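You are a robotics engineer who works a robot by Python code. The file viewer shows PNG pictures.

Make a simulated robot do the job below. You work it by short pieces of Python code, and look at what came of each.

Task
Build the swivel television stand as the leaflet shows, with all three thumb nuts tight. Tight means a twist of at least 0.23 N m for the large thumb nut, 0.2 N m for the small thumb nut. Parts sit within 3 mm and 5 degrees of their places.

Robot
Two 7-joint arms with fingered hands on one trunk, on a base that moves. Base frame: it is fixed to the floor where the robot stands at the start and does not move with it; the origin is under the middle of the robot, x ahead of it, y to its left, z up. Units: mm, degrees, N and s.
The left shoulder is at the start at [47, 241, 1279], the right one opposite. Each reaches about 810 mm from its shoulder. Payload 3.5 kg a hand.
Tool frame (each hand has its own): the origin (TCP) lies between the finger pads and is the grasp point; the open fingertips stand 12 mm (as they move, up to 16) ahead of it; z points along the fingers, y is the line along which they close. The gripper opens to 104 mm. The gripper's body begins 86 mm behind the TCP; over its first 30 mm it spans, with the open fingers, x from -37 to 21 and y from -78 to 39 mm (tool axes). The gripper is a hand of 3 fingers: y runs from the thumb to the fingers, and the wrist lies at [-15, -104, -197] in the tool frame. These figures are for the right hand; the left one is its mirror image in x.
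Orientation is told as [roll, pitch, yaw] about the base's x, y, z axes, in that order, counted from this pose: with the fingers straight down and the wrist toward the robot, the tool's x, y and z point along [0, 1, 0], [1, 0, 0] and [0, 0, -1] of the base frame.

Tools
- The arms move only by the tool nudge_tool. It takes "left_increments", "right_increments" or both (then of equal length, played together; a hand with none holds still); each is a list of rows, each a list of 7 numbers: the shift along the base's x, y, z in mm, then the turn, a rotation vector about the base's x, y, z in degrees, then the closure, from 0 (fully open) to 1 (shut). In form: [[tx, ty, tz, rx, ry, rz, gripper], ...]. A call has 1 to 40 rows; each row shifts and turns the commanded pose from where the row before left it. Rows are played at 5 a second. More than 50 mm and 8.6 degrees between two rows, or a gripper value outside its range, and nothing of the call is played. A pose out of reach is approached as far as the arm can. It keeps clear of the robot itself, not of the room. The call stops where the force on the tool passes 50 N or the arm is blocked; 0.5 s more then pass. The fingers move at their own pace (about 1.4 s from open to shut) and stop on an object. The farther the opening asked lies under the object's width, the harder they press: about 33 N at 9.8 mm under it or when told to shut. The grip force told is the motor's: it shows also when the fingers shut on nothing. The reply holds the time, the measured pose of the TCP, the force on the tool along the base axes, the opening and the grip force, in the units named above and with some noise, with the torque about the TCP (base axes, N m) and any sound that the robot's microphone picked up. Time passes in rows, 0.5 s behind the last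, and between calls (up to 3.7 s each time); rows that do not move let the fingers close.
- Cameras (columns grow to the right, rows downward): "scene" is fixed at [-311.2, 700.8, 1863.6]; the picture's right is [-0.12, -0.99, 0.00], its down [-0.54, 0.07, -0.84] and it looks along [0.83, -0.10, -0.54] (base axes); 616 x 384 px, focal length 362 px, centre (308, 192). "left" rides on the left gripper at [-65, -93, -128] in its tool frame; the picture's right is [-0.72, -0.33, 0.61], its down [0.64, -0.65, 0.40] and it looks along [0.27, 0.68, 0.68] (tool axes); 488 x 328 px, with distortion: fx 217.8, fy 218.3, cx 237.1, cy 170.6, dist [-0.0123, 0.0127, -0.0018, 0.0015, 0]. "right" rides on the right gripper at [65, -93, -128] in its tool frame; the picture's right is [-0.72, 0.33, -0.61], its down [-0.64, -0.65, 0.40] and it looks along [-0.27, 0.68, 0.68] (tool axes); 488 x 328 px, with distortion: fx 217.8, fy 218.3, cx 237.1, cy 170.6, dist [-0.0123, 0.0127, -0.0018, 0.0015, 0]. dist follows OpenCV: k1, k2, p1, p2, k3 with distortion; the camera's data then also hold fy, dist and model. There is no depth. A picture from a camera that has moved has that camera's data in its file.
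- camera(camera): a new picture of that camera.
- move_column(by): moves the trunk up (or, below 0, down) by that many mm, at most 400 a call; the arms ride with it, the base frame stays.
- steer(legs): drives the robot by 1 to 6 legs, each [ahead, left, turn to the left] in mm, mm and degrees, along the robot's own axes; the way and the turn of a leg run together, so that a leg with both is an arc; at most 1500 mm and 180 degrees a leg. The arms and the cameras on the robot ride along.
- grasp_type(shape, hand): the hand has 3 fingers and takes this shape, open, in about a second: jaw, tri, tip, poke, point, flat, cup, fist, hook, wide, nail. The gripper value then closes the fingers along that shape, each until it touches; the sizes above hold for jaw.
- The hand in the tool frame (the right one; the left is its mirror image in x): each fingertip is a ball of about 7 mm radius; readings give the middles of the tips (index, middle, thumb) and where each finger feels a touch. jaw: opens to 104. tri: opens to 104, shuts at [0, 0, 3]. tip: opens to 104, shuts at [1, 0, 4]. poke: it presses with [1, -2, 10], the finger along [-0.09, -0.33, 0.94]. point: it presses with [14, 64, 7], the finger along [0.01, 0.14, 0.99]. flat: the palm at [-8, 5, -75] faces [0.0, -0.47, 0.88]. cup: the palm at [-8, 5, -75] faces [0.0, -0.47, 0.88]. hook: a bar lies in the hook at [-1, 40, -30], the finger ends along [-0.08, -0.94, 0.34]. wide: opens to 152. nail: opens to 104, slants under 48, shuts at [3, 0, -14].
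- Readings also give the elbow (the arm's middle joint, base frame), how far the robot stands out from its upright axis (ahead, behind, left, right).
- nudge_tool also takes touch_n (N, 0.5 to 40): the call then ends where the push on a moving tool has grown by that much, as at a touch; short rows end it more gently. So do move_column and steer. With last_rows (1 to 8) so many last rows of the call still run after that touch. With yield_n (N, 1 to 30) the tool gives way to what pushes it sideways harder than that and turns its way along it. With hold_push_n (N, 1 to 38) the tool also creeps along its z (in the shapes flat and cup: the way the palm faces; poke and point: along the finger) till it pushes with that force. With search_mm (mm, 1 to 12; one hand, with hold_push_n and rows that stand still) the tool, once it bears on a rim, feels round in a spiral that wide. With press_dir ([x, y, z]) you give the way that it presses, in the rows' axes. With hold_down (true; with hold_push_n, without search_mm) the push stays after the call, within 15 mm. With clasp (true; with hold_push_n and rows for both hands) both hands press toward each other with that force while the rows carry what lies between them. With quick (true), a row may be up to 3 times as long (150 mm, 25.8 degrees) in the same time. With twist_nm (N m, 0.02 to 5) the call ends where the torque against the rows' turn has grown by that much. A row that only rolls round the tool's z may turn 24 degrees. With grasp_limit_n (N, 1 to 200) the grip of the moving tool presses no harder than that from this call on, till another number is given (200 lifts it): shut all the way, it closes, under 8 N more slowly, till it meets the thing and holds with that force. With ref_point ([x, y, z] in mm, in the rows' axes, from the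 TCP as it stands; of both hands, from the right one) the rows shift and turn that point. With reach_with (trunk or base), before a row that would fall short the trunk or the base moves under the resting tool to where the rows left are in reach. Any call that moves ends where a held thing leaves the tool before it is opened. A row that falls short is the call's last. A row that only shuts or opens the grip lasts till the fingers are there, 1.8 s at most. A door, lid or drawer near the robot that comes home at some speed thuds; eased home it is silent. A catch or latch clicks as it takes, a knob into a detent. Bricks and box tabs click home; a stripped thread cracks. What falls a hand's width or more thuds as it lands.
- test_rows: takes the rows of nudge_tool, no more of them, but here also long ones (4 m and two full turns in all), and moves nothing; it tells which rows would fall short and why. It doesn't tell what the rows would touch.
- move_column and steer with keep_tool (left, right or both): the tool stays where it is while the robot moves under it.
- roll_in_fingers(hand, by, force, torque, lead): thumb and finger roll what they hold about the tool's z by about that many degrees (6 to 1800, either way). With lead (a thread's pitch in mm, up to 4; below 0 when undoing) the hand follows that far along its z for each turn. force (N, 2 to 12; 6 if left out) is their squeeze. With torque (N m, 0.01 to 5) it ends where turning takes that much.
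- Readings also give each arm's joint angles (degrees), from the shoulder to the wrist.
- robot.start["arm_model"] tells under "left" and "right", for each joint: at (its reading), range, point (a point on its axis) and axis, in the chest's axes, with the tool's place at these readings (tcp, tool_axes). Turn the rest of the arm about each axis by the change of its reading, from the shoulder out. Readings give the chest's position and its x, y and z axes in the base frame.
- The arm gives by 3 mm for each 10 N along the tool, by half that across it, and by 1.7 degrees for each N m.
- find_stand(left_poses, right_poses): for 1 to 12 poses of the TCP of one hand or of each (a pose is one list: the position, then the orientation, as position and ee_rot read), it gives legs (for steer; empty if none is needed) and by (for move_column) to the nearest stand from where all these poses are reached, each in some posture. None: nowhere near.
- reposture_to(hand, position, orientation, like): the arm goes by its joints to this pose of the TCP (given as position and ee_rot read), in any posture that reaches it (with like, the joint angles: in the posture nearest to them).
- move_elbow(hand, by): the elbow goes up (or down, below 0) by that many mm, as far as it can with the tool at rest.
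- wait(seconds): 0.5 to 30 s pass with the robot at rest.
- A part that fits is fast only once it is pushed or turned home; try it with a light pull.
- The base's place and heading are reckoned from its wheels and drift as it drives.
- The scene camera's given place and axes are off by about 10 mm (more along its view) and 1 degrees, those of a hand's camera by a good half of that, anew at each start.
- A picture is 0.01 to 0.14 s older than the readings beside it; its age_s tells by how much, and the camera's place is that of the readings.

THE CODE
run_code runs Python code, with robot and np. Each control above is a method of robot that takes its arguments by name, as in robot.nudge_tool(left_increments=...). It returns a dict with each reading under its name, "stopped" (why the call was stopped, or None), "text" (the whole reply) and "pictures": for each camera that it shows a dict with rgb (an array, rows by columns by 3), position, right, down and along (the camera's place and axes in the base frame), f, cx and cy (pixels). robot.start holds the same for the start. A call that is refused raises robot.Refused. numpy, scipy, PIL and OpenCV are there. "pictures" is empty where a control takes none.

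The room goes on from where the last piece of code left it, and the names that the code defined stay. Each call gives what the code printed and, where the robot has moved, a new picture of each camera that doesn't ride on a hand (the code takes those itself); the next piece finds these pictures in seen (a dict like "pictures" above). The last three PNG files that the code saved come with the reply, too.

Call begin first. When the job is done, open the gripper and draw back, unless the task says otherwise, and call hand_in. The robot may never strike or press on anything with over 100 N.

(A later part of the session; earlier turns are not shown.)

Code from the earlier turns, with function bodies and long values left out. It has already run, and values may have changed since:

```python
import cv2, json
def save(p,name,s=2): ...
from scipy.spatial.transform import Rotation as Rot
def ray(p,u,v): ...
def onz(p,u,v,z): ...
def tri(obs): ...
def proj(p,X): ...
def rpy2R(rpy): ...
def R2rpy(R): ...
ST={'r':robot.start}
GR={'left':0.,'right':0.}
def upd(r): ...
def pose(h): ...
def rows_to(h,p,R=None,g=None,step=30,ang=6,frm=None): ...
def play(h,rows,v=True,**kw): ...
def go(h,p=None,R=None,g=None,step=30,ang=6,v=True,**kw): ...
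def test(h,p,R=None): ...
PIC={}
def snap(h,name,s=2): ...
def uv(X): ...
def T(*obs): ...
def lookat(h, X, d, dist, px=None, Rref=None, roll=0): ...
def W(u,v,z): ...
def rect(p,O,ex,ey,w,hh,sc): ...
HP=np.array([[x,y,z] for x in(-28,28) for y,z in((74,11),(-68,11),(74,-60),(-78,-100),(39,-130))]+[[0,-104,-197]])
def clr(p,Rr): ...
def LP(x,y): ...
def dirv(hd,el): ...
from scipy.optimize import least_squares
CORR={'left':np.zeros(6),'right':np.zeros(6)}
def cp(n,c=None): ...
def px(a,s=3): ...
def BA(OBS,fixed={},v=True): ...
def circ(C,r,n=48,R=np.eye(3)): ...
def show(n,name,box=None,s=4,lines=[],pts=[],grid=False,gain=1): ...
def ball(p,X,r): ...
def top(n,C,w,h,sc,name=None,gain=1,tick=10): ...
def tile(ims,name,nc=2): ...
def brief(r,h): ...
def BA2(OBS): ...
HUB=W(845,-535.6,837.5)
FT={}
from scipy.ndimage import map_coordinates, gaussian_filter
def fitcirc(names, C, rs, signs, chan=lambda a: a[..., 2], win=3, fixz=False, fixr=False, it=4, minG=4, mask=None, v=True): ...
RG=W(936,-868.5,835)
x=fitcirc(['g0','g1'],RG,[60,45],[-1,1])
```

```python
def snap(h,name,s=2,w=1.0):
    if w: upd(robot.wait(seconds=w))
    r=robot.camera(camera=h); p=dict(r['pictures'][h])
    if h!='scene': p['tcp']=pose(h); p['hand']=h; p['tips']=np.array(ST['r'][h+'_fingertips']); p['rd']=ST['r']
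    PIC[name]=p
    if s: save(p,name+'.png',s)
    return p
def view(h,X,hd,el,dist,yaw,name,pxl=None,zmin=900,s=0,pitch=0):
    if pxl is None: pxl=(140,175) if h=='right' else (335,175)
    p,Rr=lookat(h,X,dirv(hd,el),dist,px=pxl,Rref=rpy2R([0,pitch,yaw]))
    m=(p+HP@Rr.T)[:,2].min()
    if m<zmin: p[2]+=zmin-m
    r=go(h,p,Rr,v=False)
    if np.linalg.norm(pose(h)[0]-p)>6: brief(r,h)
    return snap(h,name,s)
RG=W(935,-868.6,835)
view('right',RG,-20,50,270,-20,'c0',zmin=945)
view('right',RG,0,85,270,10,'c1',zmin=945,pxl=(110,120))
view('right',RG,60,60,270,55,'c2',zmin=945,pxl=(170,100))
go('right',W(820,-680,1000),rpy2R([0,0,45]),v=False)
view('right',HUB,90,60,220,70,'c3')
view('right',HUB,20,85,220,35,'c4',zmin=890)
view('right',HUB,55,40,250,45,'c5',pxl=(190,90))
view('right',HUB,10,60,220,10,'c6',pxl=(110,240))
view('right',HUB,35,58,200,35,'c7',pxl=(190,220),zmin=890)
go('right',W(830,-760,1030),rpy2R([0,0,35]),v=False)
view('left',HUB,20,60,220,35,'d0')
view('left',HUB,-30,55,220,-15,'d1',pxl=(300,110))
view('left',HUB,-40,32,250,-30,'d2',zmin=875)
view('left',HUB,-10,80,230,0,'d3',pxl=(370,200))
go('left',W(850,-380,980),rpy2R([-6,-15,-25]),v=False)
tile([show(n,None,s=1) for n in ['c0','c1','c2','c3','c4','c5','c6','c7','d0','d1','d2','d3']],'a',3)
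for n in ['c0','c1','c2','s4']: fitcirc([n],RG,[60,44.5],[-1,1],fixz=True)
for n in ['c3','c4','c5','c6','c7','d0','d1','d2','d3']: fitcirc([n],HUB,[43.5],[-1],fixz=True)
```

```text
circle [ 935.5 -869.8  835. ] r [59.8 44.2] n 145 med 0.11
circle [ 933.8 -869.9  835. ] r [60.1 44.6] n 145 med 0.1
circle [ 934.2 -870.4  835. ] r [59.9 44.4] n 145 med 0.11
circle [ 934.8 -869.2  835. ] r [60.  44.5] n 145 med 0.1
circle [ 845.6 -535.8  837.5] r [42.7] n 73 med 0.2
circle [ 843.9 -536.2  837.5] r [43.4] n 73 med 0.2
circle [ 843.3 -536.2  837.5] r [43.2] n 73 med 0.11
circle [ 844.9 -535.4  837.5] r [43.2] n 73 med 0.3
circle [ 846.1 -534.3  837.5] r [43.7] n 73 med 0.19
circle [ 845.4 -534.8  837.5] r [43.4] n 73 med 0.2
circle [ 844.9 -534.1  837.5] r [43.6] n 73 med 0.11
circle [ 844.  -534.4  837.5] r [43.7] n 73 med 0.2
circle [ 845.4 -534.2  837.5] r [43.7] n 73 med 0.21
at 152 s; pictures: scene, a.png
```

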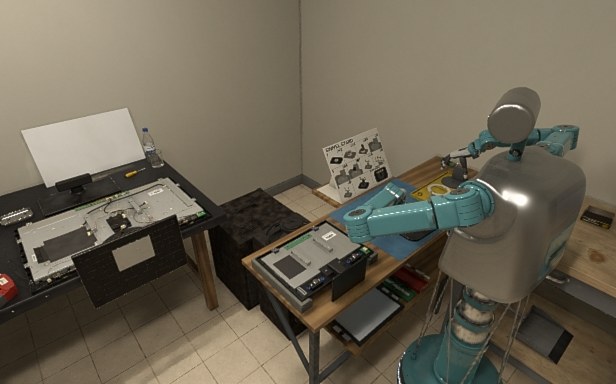

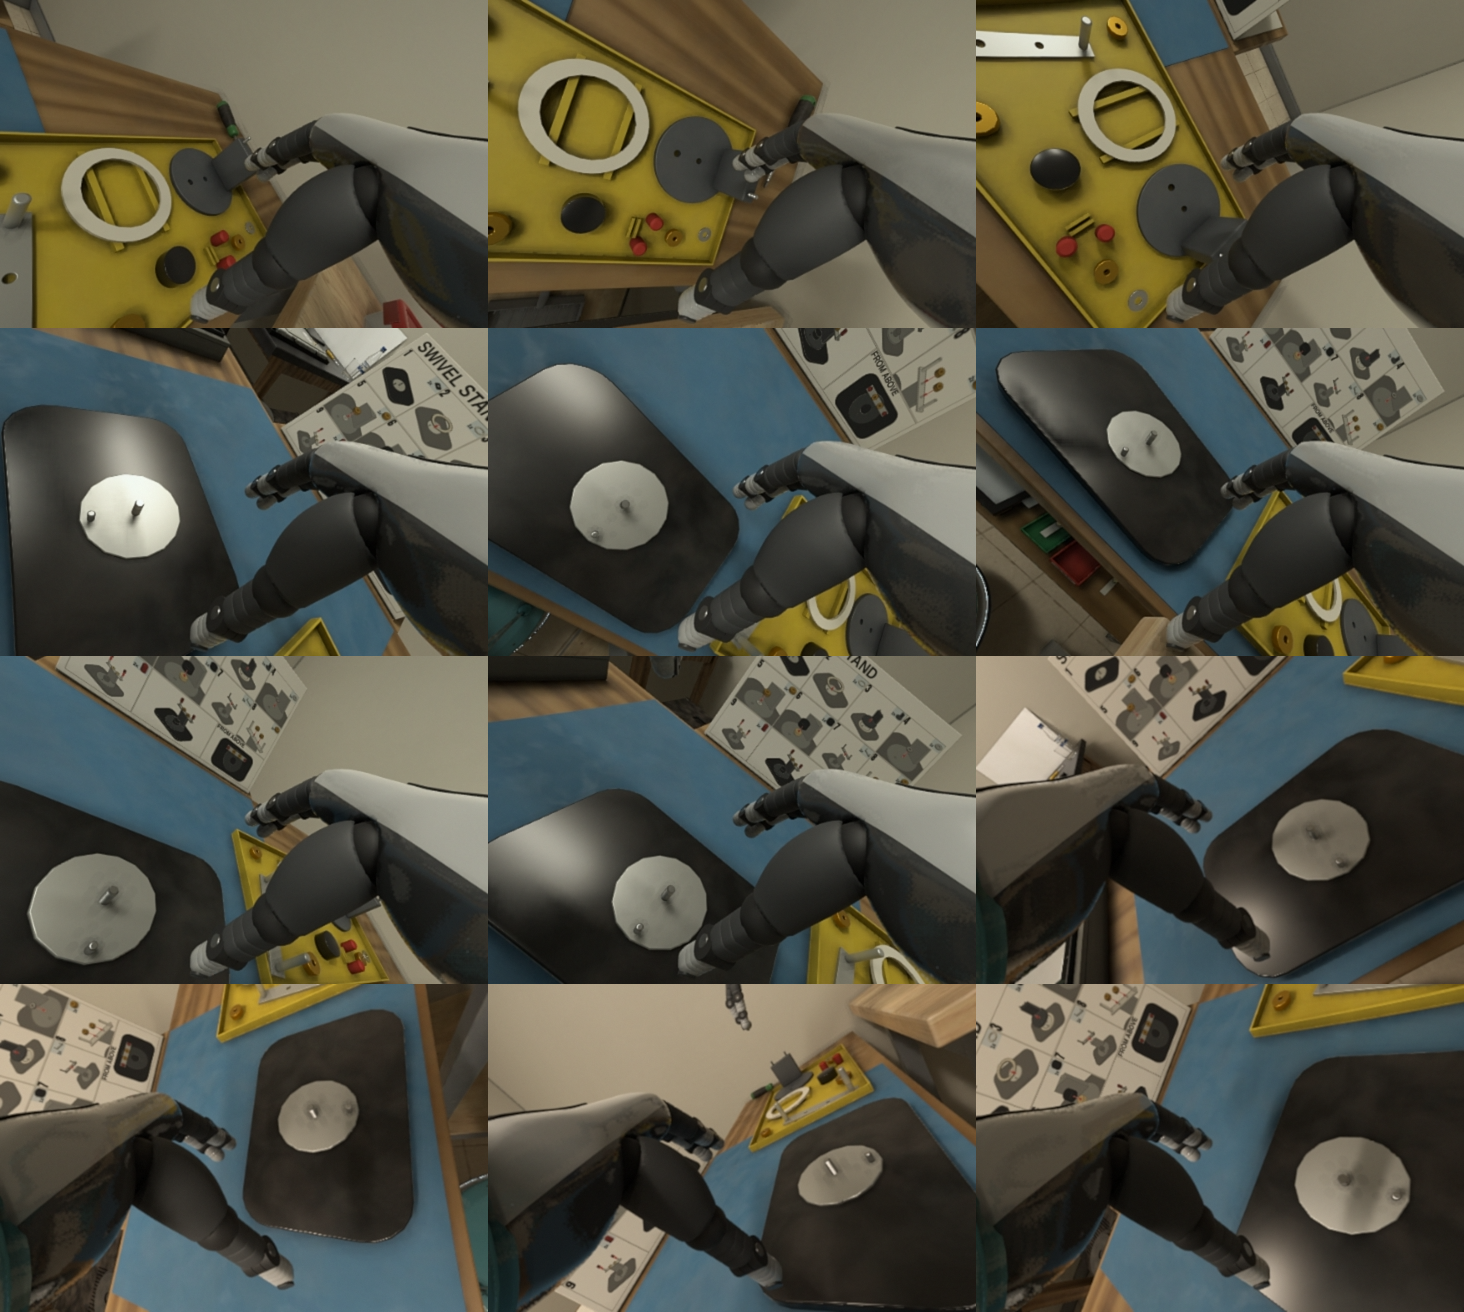

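```python
import itertools, io, contextlib
EDG=[]
a=np.linspace(0,2*np.pi,16,endpoint=False); E16=np.stack([np.cos(a),np.sin(a),0*a],1)
for n in ['c0','c1','c2','s4']:
    x=fitcirc([n],RG,[60,44.5],[-1,1],fixz=True,v=False); EDG.append((n,0,proj(cp(n),x[:3]+E16*x[3])))
for n in ['c3','c4','c5','c6','c7','d0','d1','d2','d3']:
    x=fitcirc([n],HUB,[43.5],[-1],fixz=True,v=False); EDG.append((n,1,proj(cp(n),x[:3]+E16*x[3])))
sift=cv2.SIFT_create(contrastThreshold=0.02); KP={}
NS=['c0','c1','c2','s4','c3','c4','c5','c6','c7','d0','d1','d2','d3']
for n in NS:
    g=cv2.resize(cv2.cvtColor(PIC[n]['rgb'],cv2.COLOR_RGB2GRAY),None,fx=2,fy=2,interpolation=cv2.INTER_CUBIC)
    m=np.full(g.shape,255,np.uint8)
    poly=np.array([[480,300],[640,215],[976,260],[976,656],[370,656],[370,570],[520,400]])
    if n[0]=='d': poly=np.stack([976-poly[:,0]-0,poly[:,1]-10],1)
    cv2.fillPoly(m,[poly],0); k,d=sift.detectAndCompute(g,m); KP[n]=(np.array([[(q.pt[0]+.25)/2-.5,(q.pt[1]+.25)/2-.5] for q in k]),d)
def rays(p,q):
    K=np.array([[p['f'],0,p['cx']],[0,p['fy'],p['cy']],[0,0,1.]])
    xy=cv2.undistortPoints(np.array(q,float).reshape(-1,1,2),K,np.array(p['dist'],float))[:,0]
    d=p['along']+xy[:,:1]*p['right']+xy[:,1:]*p['down']; return d/np.linalg.norm(d,axis=1)[:,None]
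def epi(p,q,A,B):
    da,db=rays(p,A),rays(q,B); t=q['position']-p['position']; t/=np.linalg.norm(t)
    na=np.cross(t,da); nb=np.cross(t,db); return 218*np.sum(na*db,1)/np.sqrt((np.sum(na**2,1)+np.sum(nb**2,1)))
MT=[];bf=cv2.BFMatcher()
for n,m in itertools.combinations(NS,2):
    mm=[x for x,y in bf.knnMatch(KP[n][1],KP[m][1],k=2) if x.distance<.65*y.distance]
    if len(mm)<4: continue
    A=KP[n][0][[x.queryIdx for x in mm]];B=KP[m][0][[x.trainIdx for x in mm]]
    ok=abs(epi(cp(n),cp(m),A,B))<2
    if ok.sum()>=5: MT.append((n,m,A[ok][:25],B[ok][:25]))
print(len(MT),sum(len(x[2]) for x in MT))
def res(x,w=1):
    C={'left':x[:6],'right':x[6:12]}; cams={n:cp(n,C[PIC[n]['hand']]) for n in NS}
    out=[np.r_[c[:3]/6*.3,c[3:]/.7*.3] for c in C.values()]
    for n,j,q in EDG:
        c=x[12+4*j:16+4*j]; d=rays(cams[n],q); o=cams[n]['position']; X=o+d*((c[2]-o[2])/d[:,2])[:,None]
        out.append((np.linalg.norm(X[:,:2]-c[:2],axis=1)-c[3])*.8)
    for n,m,A,B in MT: out.append(epi(cams[n],cams[m],A,B)*w)
    return np.concatenate(out)
s=least_squares(res,np.r_[CORR['left'],CORR['right'],RG,60,HUB,43.5],loss='soft_l1',f_scale=.3)
cov=np.linalg.inv(s.jac.T@s.jac)*np.mean(s.fun**2)
print(np.round(s.x[:12],2).tolist(),np.round(np.sqrt(np.diag(cov)),2).tolist()); print(uv(s.x[12:15]),s.x[15],uv(s.x[16:19]),s.x[19],np.sqrt(np.mean(s.fun[12:12+16*13]**2)),np.median(abs(s.fun[12+16*13:])))
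OLD=dict(CORR); CORR['left']=s.x[:6];CORR['right']=s.x[6:12]; RG=s.x[12:15];HUB=s.x[16:19]
for n in ['c0','c1','c2','s4']: fitcirc([n],RG,[60,44.5],[-1,1],fixz=True)
for n in ['c3','c4','c5','c6','c7','d0','d1','d2','d3']: fitcirc([n],HUB,[43.5],[-1],fixz=True)
```

```text
27 568
[-1.22, 3.47, -0.52, 0.33, -0.55, 0.48, -5.93, -2.39, 5.74, -0.55, 1.05, 0.47] [0.65, 0.53, 0.51, 0.1, 0.1, 0.06, 0.36, 0.44, 0.37, 0.09, 0.06, 0.05, 0.23, 0.22, 0.52, 0.15, 0.21, 0.21, 0.33, 0.11]
[ 936.2 -869.4  836.9] 60.35038879959311 [ 845.6 -534.4  838.5] 43.77886515975727 0.3783835013459634 0.25144938199338707
circle [ 936.5 -869.5  836.9] r [60.3 44.6] n 145 med 0.19
circle [ 936.4 -869.6  836.9] r [60.3 44.8] n 145 med 0.1
circle [ 936.  -869.3  836.9] r [60.4 44.7] n 145 med 0.1
circle [ 935.7 -868.8  836.9] r [60.5 44.8] n 145 med 0.1
circle [ 845.7 -534.3  838.5] r [43.3] n 73 med 0.2
circle [ 845.3 -535.   838.5] r [43.8] n 73 med 0.2
circle [ 845.9 -535.1  838.5] r [43.9] n 73 med 0.2
circle [ 845.4 -533.8  838.5] r [43.8] n 73 med 0.3
circle [ 846.  -533.9  838.5] r [44.3] n 73 med 0.2
circle [ 845.7 -534.3  838.5] r [43.5] n 73 med 0.2
circle [ 845.3 -534.7  838.5] r [43.9] n 73 med 0.18
circle [ 844.7 -534.1  838.5] r [44.] n 73 med 0.3
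circle [ 846.1 -533.8  838.5] r [43.8] n 73 med 0.21
at 152 s; pictures: none, as the robot has not moved
```

```python
def goto(h,p,R=None,g=None,tol=.4,n=3,step=30,ang=6,v=True,**kw):
    if R is None: R=pose(h)[1]
    r=go(h,p,R,g,step,ang,v=False,**kw)
    for i in range(n):
        if r['stopped']: break
        r=upd(robot.wait(seconds=.5)); q,Q=pose(h)
        if np.linalg.norm(q-p)<tol and np.degrees(Rot.from_matrix(R@Q.T).magnitude())<.3: break
        if i<n-1: r=go(h,p,R,g,step,ang,v=False,**kw)
    if v: brief(r,h); print('   err',uv(pose(h)[0]-p))
    return r
upd(robot.grasp_type(shape='wide',hand='right')); GR['right']=0
Rg=rpy2R([0,0,-15]); Pg=np.array([RG[0],RG[1],834.5])+Rg@[1.4,0,0]
test('right',Pg,Rg)
goto('right',Pg+[0,0,110],Rg,g=.12)
goto('right',Pg+[0,0,30],Rg,g=.12)
p=snap('right','p0',3); print(p['tips'])
```

```text
every row is in reach
right fingertips at the last pose, as now bent (base frame): [[1346.0, -188.0, 849.0], [1341.0, -204.0, 848.0], [1186.0, -149.0, 850.0]]
right t 158.2 uvz [ 936.8 -869.1  942.5] rot [-0.1, -0.1, -15.0] F [-0.9, 0.0, -0.1] T [-0.01, 0.0, 0.01] w 133.2 gf 0.0 stop None
   > left_mean force: [-0.22, 0.01, 0.17]
   > right_mean force: [-0.23, -0.03, -0.06]
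   err [-0.5 -0.6 -2. ]
right t 161.6 uvz [ 938.3 -868.4  862.4] rot [0.3, 0.6, -14.9] F [-0.3, 0.3, -0.4] T [0.01, -0.01, 0.01] w 133.2 gf 0.0 stop None
   > left_mean force: [-0.01, -0.22, 0.06]
   > right_mean force: [-0.19, 0.12, 0.21]
   err [ 1.   0.1 -2.1]
[[  6.1  72.9  -6.1]
 [-11.7  73.8  -5.3]
 [ -0.3 -74.   -7.3]]
at 163 s; pictures: scene, p0.png
```

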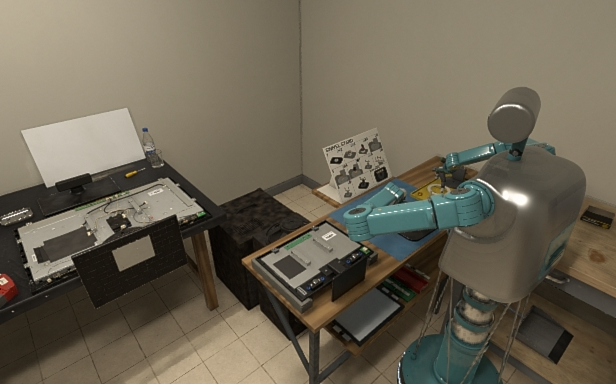

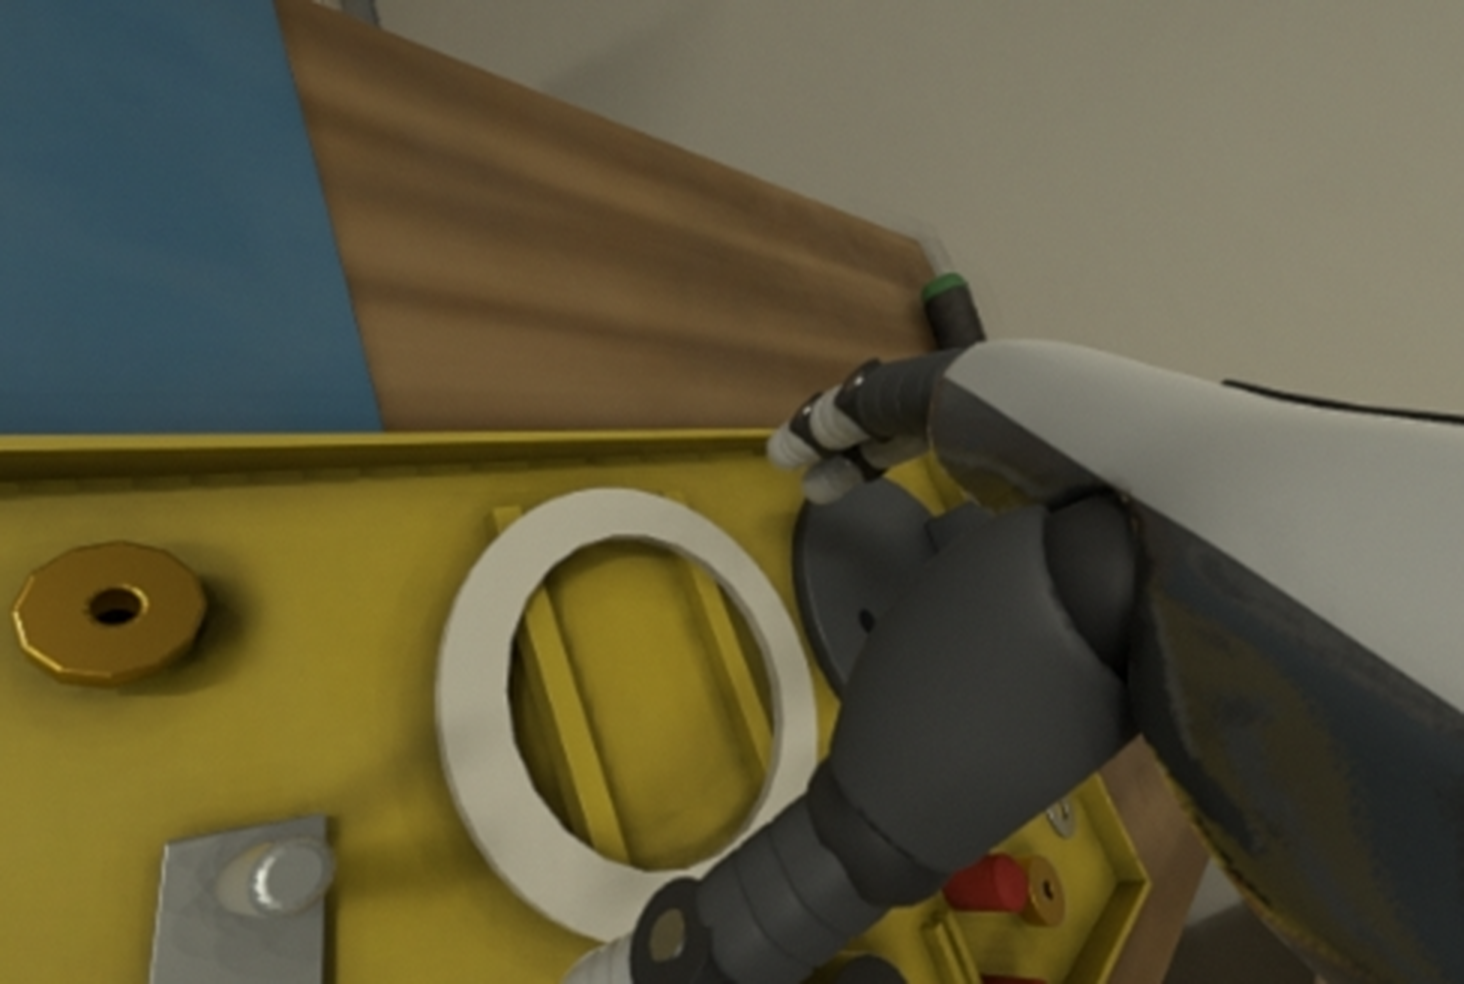

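```python
def st(h): 
    r=ST['r']; return '%s %s'%(np.array(r[h+'_position']),np.array(r[h+'_ee_rot']))
print(st('right'),ST['r']['right_joint angles'],ST['r']['chest position'])
for d in [(0,0,0),(0,0,0),(0,0,2),(0,0,2),(0,0,-1),(0,0,-1),(1,0,0),(1,0,0),(-1,0,0),(0,1,0),(0,-1,0)]:
    play('right',[[*d,0,0,0,.12]],v=False); a=st('right'); upd(robot.wait(seconds=1)); print(d,a,'->',st('right'),ST['r']['chest position'])
```

```text
[1266.7 -173.2  862.5] [  0.3   0.6 -14.9] [72.6, 57.6, -100.6, 80.6, 39.0, -56.0, 96.9] [598.5, -40.8, 1280.9]
(0, 0, 0) [1266.7 -173.2  862.5] [  0.3   0.6 -14.9] -> [1266.7 -173.2  862.5] [  0.3   0.6 -14.9] [598.5, -40.8, 1280.9]
(0, 0, 0) [1266.7 -173.2  862.5] [  0.3   0.6 -14.9] -> [1266.7 -173.2  862.5] [  0.3   0.6 -14.9] [598.5, -40.8, 1280.9]
(0, 0, 2) [1266.  -173.7  866.3] [  0.3   0.5 -14.9] -> [1266.1 -173.6  866.4] [  0.3   0.6 -14.9] [598.5, -40.8, 1280.9]
(0, 0, 2) [1266.  -171.8  867.4] [  0.3   0.6 -14.9] -> [1266.1 -171.9  867.5] [  0.3   0.6 -14.9] [598.5, -40.8, 1280.9]
(0, 0, -1) [1266.  -172.7  866.6] [  0.3   0.6 -14.9] -> [1266.  -172.6  866.6] [  0.3   0.6 -14.9] [598.5, -40.8, 1280.9]
(0, 0, -1) [1266.5 -172.1  865.9] [  0.3   0.6 -14.9] -> [1266.5 -172.   865.8] [  0.3   0.6 -14.9] [598.5, -40.8, 1280.9]
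(1, 0, 0) [1267.  -173.8  864.3] [  0.3   0.6 -14.9] -> [1267.  -173.7  864.4] [  0.3   0.6 -14.9] [598.5, -40.8, 1280.9]
(1, 0, 0) [1268.  -173.6  865.1] [  0.3   0.6 -14.9] -> [1268.  -173.5  865.1] [  0.3   0.6 -14.9] [598.5, -40.8, 1280.9]
(-1, 0, 0) [1267.3 -172.7  866. ] [  0.3   0.5 -14.9] -> [1267.2 -172.8  865.9] [  0.3   0.6 -14.9] [598.5, -40.8, 1280.9]
(0, 1, 0) [1267.3 -172.2  865.1] [  0.3   0.6 -14.9] -> [1267.3 -172.2  865.1] [  0.3   0.6 -14.9] [598.5, -40.8, 1280.9]
(0, -1, 0) [1267.3 -172.2  865.1] [  0.3   0.6 -14.9] -> [1267.3 -172.2  865.1] [  0.3   0.6 -14.9] [598.5, -40.8, 1280.9]
at 178 s; pictures: scene
```

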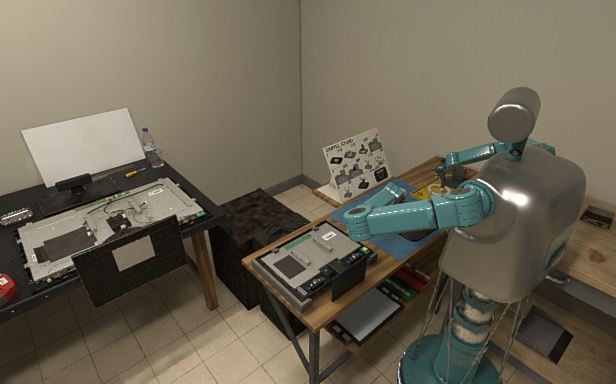

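```python
def fine(h,p,R=None,tol=.4,ztol=None,n=8,gain=.6,v=True,rtol=.35,**kw):
    if ztol is None: ztol=tol
    for i in range(n+1):
        q,Q=pose(h); e=np.array(p)-q; rv=np.zeros(3) if R is None else Rot.from_matrix(R@Q.T).as_rotvec(degrees=True)
        if (np.linalg.norm(e[:2])<tol and abs(e[2])<ztol and np.linalg.norm(rv)<rtol) or i==n: break
        if np.linalg.norm(rv)<rtol*.7: rv*=0
        k=1 if np.linalg.norm(e)>4 else gain
        r=play(h,[[*map(float,e*k),*map(float,rv*.8),GR[h]],[0,0,0,0,0,0,GR[h]]],v=False,**kw)
        if r['stopped']: break
    if v: brief(ST['r'],h); print('   fine',i,'err',uv(pose(h)[0]-p))
def goto(h,p,R=None,g=None,tol=.6,ztol=1,step=30,ang=6,v=True,**kw):
    if R is None: R=pose(h)[1]
    r=go(h,p,R,g,step,ang,v=False,**kw)
    if r['stopped'] or np.linalg.norm(pose(h)[0]-p)>10: brief(r,h); print('NOT THERE'); raise RuntimeError('not there')
    fine(h,p,R,tol,ztol,v=v)
x=fitcirc(['p0'],RG,[60.3,44.6],[-1,1],fixr=True)
x=fitcirc(['p0'],RG,[60.3,44.6],[-1,1],fixz=True)
goto('right',Pg+[0,0,12],Rg,step=10)
r=go('right',Pg,Rg,step=3,touch_n=2)
fine('right',Pg,Rg,tol=.7,ztol=.5)
p=snap('right','p1',3)
```

```text
circle [ 935.9 -867.6  838.9] r [60.3 44.6] n 132 med 0.21
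circle [ 935.9 -869.1  836.9] r [61.  45.2] n 131 med 0.2
right t 180.1 uvz [ 937.  -868.6  846. ] rot [-0.1, -0.1, -15.0] F [-0.8, 0.3, 0.7] T [0.01, -0.01, 0.01] w 133.2 gf 0.1 stop None
   > right joints allow a turn about the tool's z of: [70.0, -40.0]
   fine 2 err [-0.3 -0.2 -0.5]
right t 181.4 uvz [ 937.6 -867.7  835.9] rot [-0.1, -0.1, -15.0] F [0.7, -0.4, 0.5] T [0.02, 0.03, 0.01] w 133.2 gf 0.2 stop None
   > right joints allow a turn about the tool's z of: [70.0, -40.0]
right t 185.4 uvz [ 937.3 -869.5  834.4] rot [-0.1, -0.1, -15.0] F [-0.2, -0.1, -0.7] T [0.0, 0.01, 0.03] w 133.2 gf 0.0 stop None
   > right joints allow a turn about the tool's z of: [70.0, -40.0]
   fine 8 err [ 0.  -1.  -0.1]
at 186 s; pictures: scene, p1.png
```

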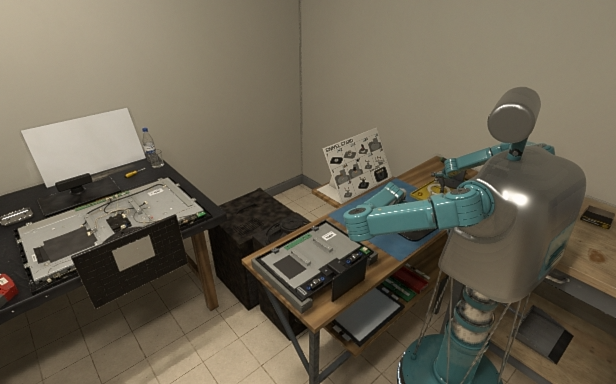

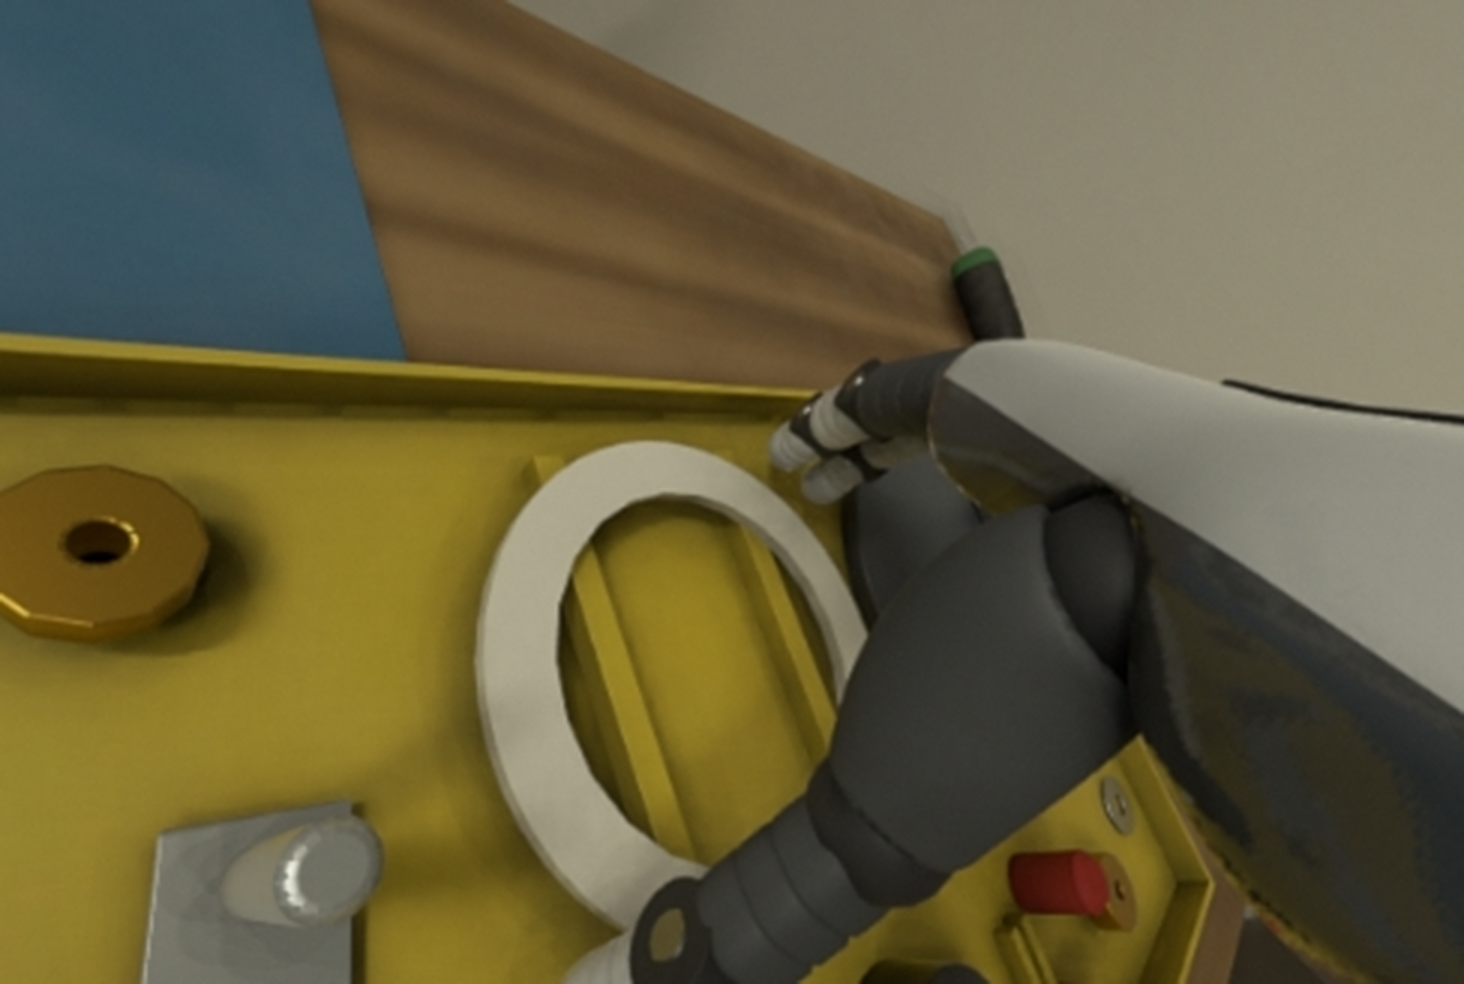

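```python
def grip(h,g,n=2,**kw):
    r=play(h,[[0,0,0,0,0,0,g]]*n,**kw); print('   tips',r[h+'_fingertips']); return r
r=play('right',[[0,0,0,0,0,0,g] for g in (.14,.16,.18,.2,.22,.24,.26,.28,.3,.3,.3)],grasp_limit_n=7); print(r['right_fingertips'])
p=snap('right','p2',3); brief(ST['r'],'right'); print(p['tips'])
```

```text
right t 189.8 uvz [ 937.1 -868.6  835.4] rot [-0.1, -0.2, -15.1] F [-0.1, -0.1, 1.4] T [0.02, -0.03, -0.01] w 118.1 gf 7.2 stop None
   > left_mean force: [0.01, 0.13, -0.16]
   > right_mean force: [0.0, 0.01, 0.28]
   > right_touch: [[5.1, 59.9, -1.0], [-9.3, 59.3, -0.2], [-1.0, -57.2, 0.3]]
   > right joints allow a turn about the tool's z of: [70.0, -40.0]
[[6.6, 64.9, -0.6], [-10.9, 64.9, -0.2], [0.0, -64.3, -1.5]]
right t 190.8 uvz [ 937.  -868.5  835.4] rot [-0.1, -0.2, -15.0] F [-1.2, -0.6, 1.5] T [-0.03, -0.05, 0.01] w 118.1 gf 6.3 stop None
   > left_mean force: [0.15, 0.28, 0.0]
   > right_mean force: [0.08, -0.06, 1.55]
   > right_touch: [[5.2, 60.1, -1.3], [-9.7, 58.9, -0.4], [-1.3, -57.8, -1.1]]
[[  6.6  64.9  -0.6]
 [-10.9  64.9  -0.2]
 [  0.  -64.3  -1.5]]
at 191 s; pictures: scene, p2.png
```

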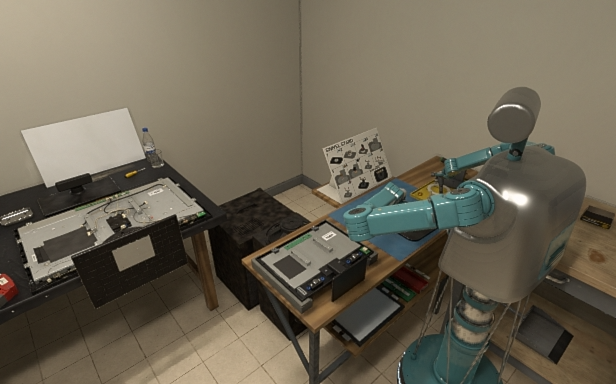

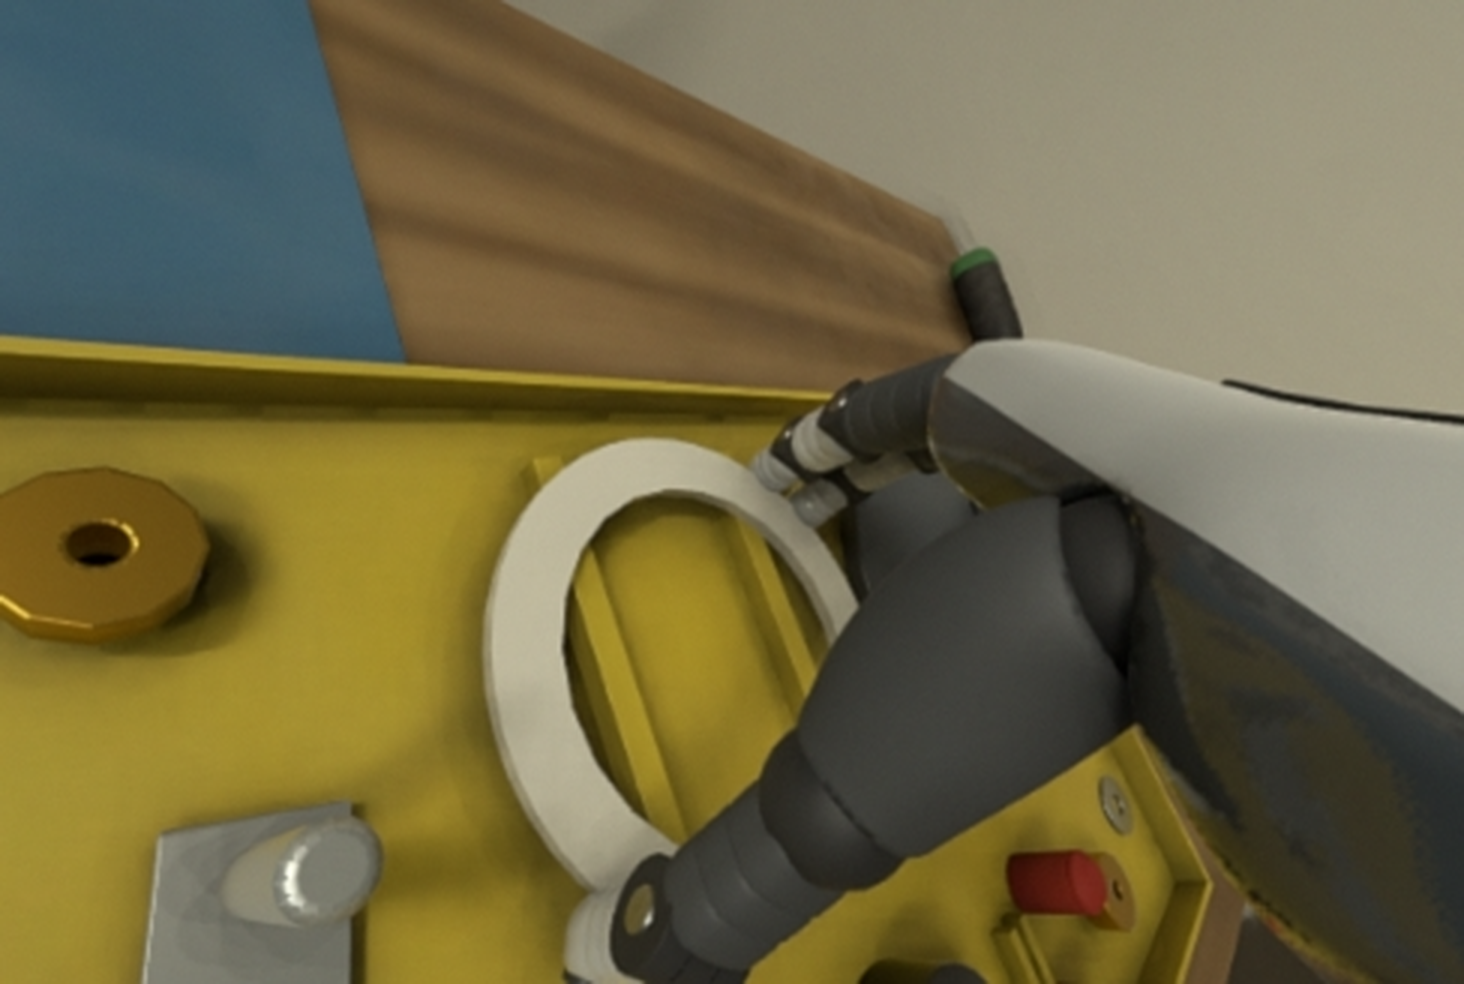

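```python
r=go('right',pose('right')[0]+[0,0,24],step=4)
r=go('right',pose('right')[0]+[0,0,70],step=15)
p=snap('right','p3',3)
def fitring(names,C,N,rs,signs,chan=lambda a:a[...,2],win=3,it=6,minG=5,dz=None,v=True,fixN=False):
    # free pose, known radii; dz: offset of each circle along normal
    if dz is None: dz=[0]*len(rs)
    N=np.array(N,float); x=np.r_[C,N[0]/N[2],N[1]/N[2]].astype(float); x0=x.copy()
    ims={n:gaussian_filter(chan(PIC[n]['rgb'].astype(float)),.5) for n in names}; cams={n:cp(n) for n in names}
    a=np.linspace(0,2*np.pi,72,endpoint=False); t=np.arange(-win,win+.01,.1)
    def pts(x,j,a):
        n=np.array([x[3],x[4],1]);n/=np.linalg.norm(n);e1=np.cross([0,1,0],n);e1/=np.linalg.norm(e1);e2=np.cross(n,e1)
        return x[:3]+n*dz[j]+rs[j]*(np.cos(a)[:,None]*e1+np.sin(a)[:,None]*e2)
    for _ in range(it):
        D=[]
        for n in names:
            for j,sg in enumerate(signs):
                q=proj(cams[n],pts(x,j,a)); tg=np.roll(q,-1,0)-np.roll(q,1,0); nn=np.stack([tg[:,1],-tg[:,0]],1); nn/=np.linalg.norm(nn,axis=1)[:,None]
                nn*=np.sign(np.sum(nn*(q-q.mean(0)),1))[:,None]
                S_=q[:,None]+t[None,:,None]*nn[:,None]; f=lambda S:map_coordinates(ims[n],[S[...,1],S[...,0]],order=3,mode='nearest')
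                g=sg*(f(S_+.5*nn[:,None])-f(S_-.5*nn[:,None])); k=g.argmax(1)
                ok=(g.max(1)>minG)&(k>0)&(k<len(t)-1)&(q[:,0]>3)&(q[:,0]<484)&(q[:,1]>3)&(q[:,1]<324)
                if ok.sum(): D.append((n,j,a[ok],S_[np.arange(len(k)),k][ok],nn[ok]))
        s=least_squares(lambda x:np.concatenate([np.sum((proj(cams[n],pts(x,j,aa))-q)*nn,1) for n,j,aa,q,nn in D]+[(x[3:]-x0[3:])*(3000 if fixN else 1)]),x,loss='cauchy',f_scale=.5); x=s.x
    n=np.array([x[3],x[4],1]);n/=np.linalg.norm(n)
    if v: print('ring',uv(x[:3]),'tilt uv',np.degrees(uv(n)[:2]),'n',len(s.fun),'med',np.median(abs(s.fun)).round(2))
    return x[:3],n,[pts(x,j,np.linspace(0,2*np.pi,60)) for j in range(len(rs))]
tp,tR=pose('right')
fitring(['p1'],RG,[0,0,1],[60.3,44.6],[-1,1])
C,N,ls=fitring(['p3'],tp+tR@[-1.4,0,-4],[0,0,1],[60.3,44.6],[-1,1],win=5)
print(tR.T@(C-tp),np.degrees(tR.T@N)); show('p3','a',(140,120,310,328),5,lines=ls);
```

```text
right t 192.2 uvz [ 936.9 -868.2  848.1] rot [-0.1, -0.1, -15.0] F [-0.2, 0.5, 0.2] T [-0.01, 0.02, -0.02] w 106.0 gf 6.7 stop stopped in row 5 (right hand): the held thing left the tool; the commanded pose is now the measured one
   > right joints allow a turn about the tool's z of: [70.0, -40.0]
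   > stopped in row 5 (right hand): the held thing left the tool; the commanded pose is now the measured one
right t 193.7 uvz [ 935.9 -867.3  919.4] rot [-0.1, -0.1, -15.0] F [-0.3, 0.4, 0.9] T [-0.03, 0.02, 0.0] w 104.5 gf 0.0 stop None
   > right joints allow a turn about the tool's z of: [80.0, -40.0]
ring [ 935.8 -869.3  836.9] tilt uv [-1.3  0.5] n 109 med 0.33
ring [ 934.4 -869.   918.7] tilt uv [-6.8 -0.1] n 42 med 1.47
[-2.1  0.2  0.5] [ -5.3  -4.2 -56.9]
at 195 s; pictures: scene, p3.png, a.png
```

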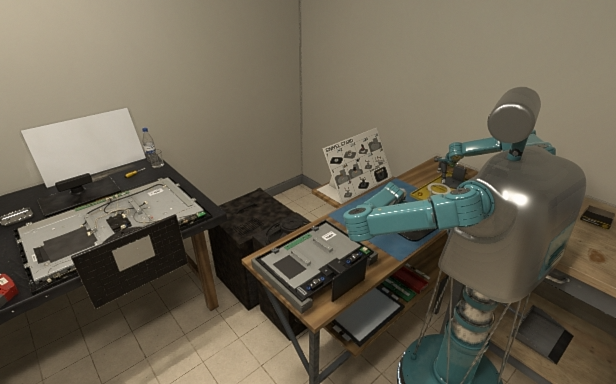

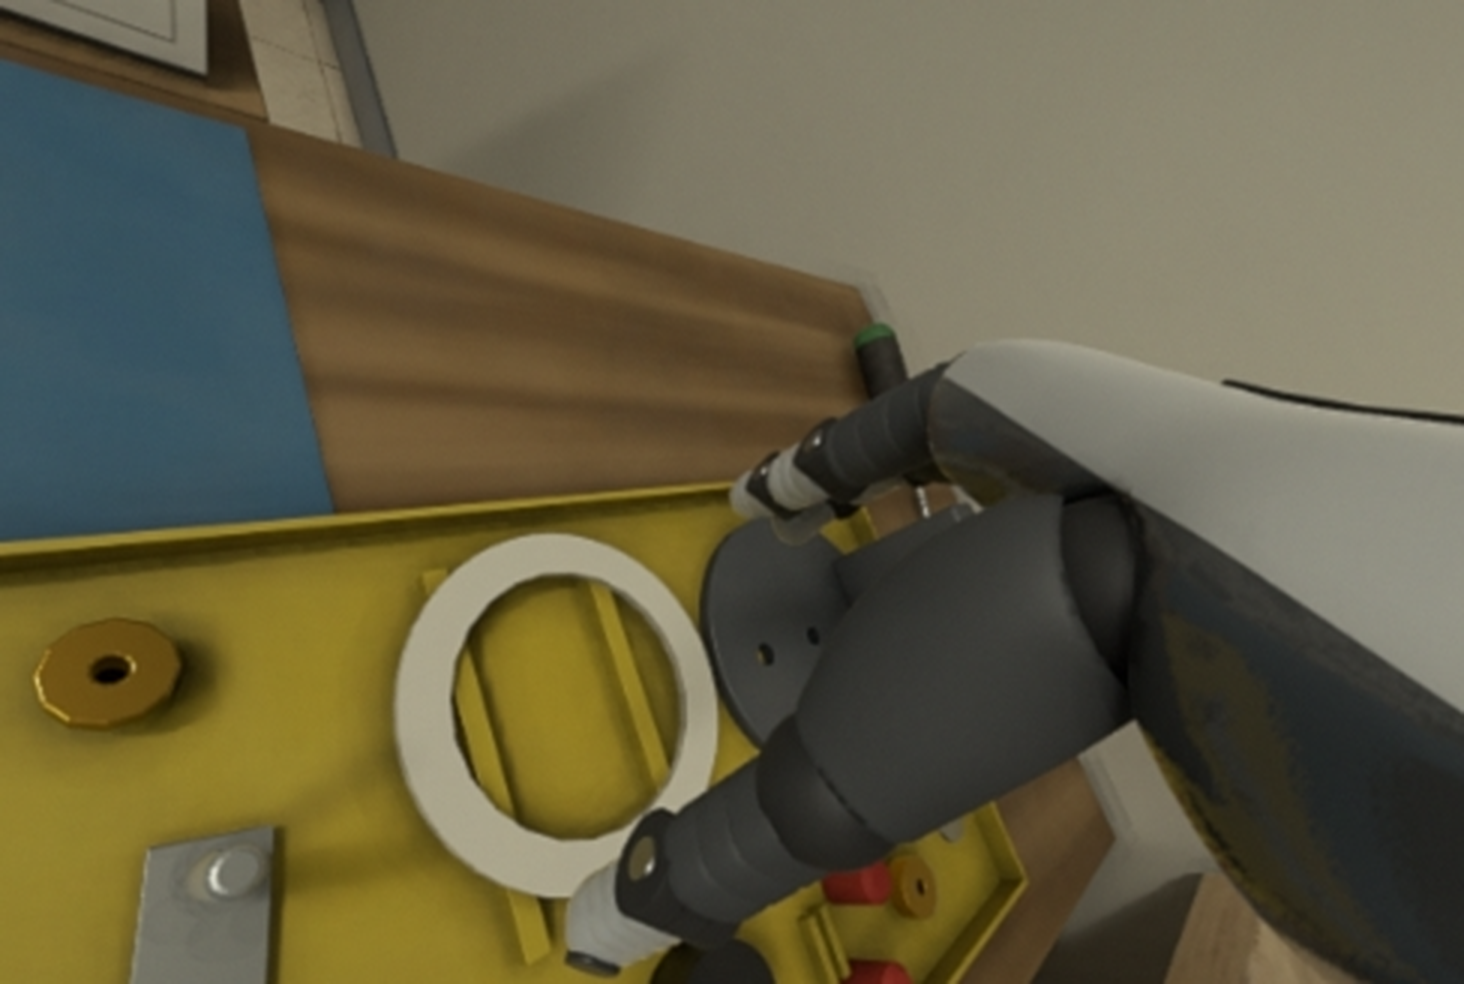

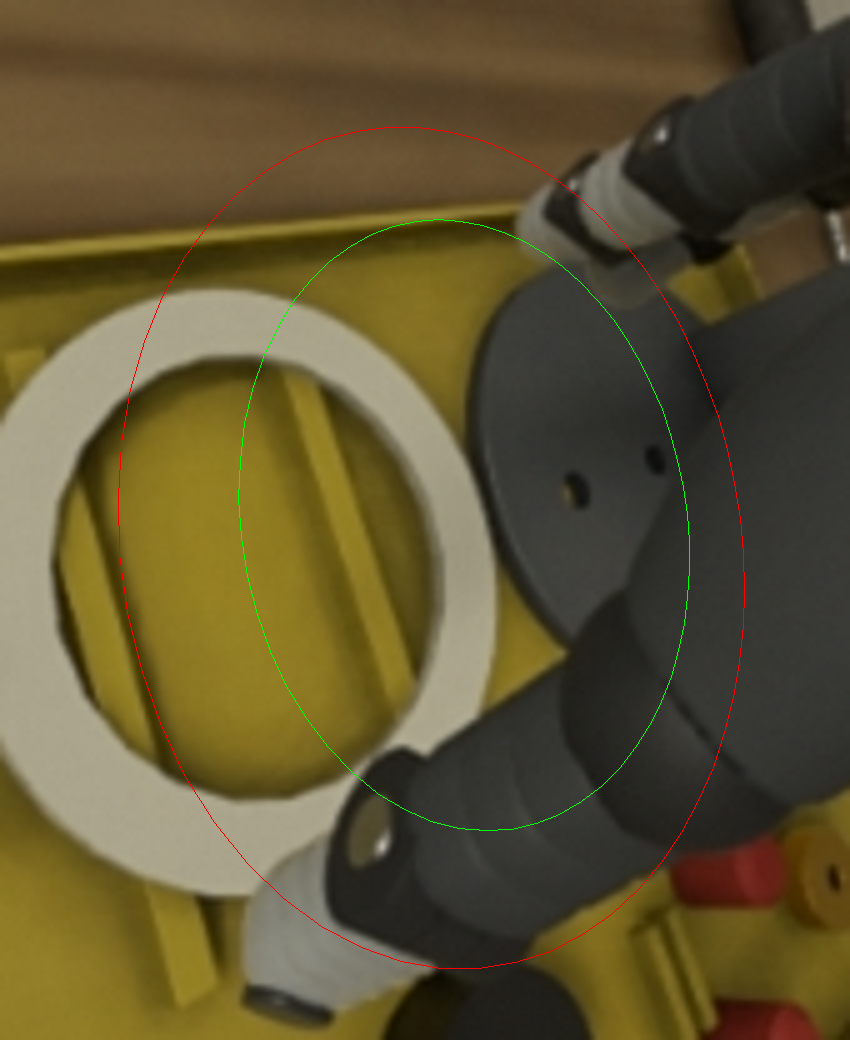

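```python
x=fitcirc(['p3'],W(942,-873,836.9),[60.3,44.6],[-1,1],fixz=True,win=6,it=6)
go('right',pose('right')[0]+[0,0,60],v=False)
goto('right',W(880,-560,960),rpy2R([0,0,35]),g=0.2,tol=2,ztol=2)
tp,tR=pose('right')
view('left',tp+[0,0,20],-55,15,200,-45,'h0',zmin=880,pxl=(350,150),pitch=-20)
ims=[show('h0',None,(230,20,488,260),2)]
for sh,g in [('nail',.7),('nail',.85),('nail',1),('tip',.7),('tip',.85),('tri',.8),('jaw',.8)]:
    if ST['r']['right_shape']!=sh: upd(robot.grasp_type(shape=sh,hand='right'))
    grip('right',g,4,v=False); snap('left','hh',0); ims.append(show('hh',None,(230,20,488,260),2))
tile(ims,'a',3)
```

```text
circle [ 940.3 -877.2  836.9] r [60.9 45. ] n 140 med 0.19
right t 202.0 uvz [ 881.7 -559.2  961. ] rot [0.0, -0.1, 34.8] F [-1.0, 0.7, -0.7] T [0.0, -0.03, -0.01] w 117.9 gf 0.0 stop None
   > right joints allow a turn about the tool's z of: [100.0, -50.0]
   fine 7 err [1.7 0.8 1. ]
   tips [[1.8, 22.9, -14.0], [-9.1, -3.2, -47.2], [1.4, -24.3, -14.7]]
   tips [[3.2, 14.4, -14.2], [-9.8, -4.6, -46.3], [1.6, -16.6, -14.6]]
   tips [[4.2, 3.6, -13.9], [-9.2, -3.2, -52.8], [2.5, -6.9, -14.8]]
   tips [[0.3, 23.0, 4.4], [-9.2, -4.1, -47.3], [0.6, -23.4, 3.2]]
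   tips [[0.1, 15.1, 4.4], [-8.7, -4.2, -46.9], [-0.6, -15.8, 3.0]]
   tips [[9.1, 16.9, 4.8], [-7.6, 16.9, 4.4], [0.1, -18.5, 3.7]]
   tips [[6.0, 16.9, 3.8], [-11.0, 17.2, 4.3], [0.6, -19.5, 3.6]]
at 230 s; pictures: scene, a.png
```

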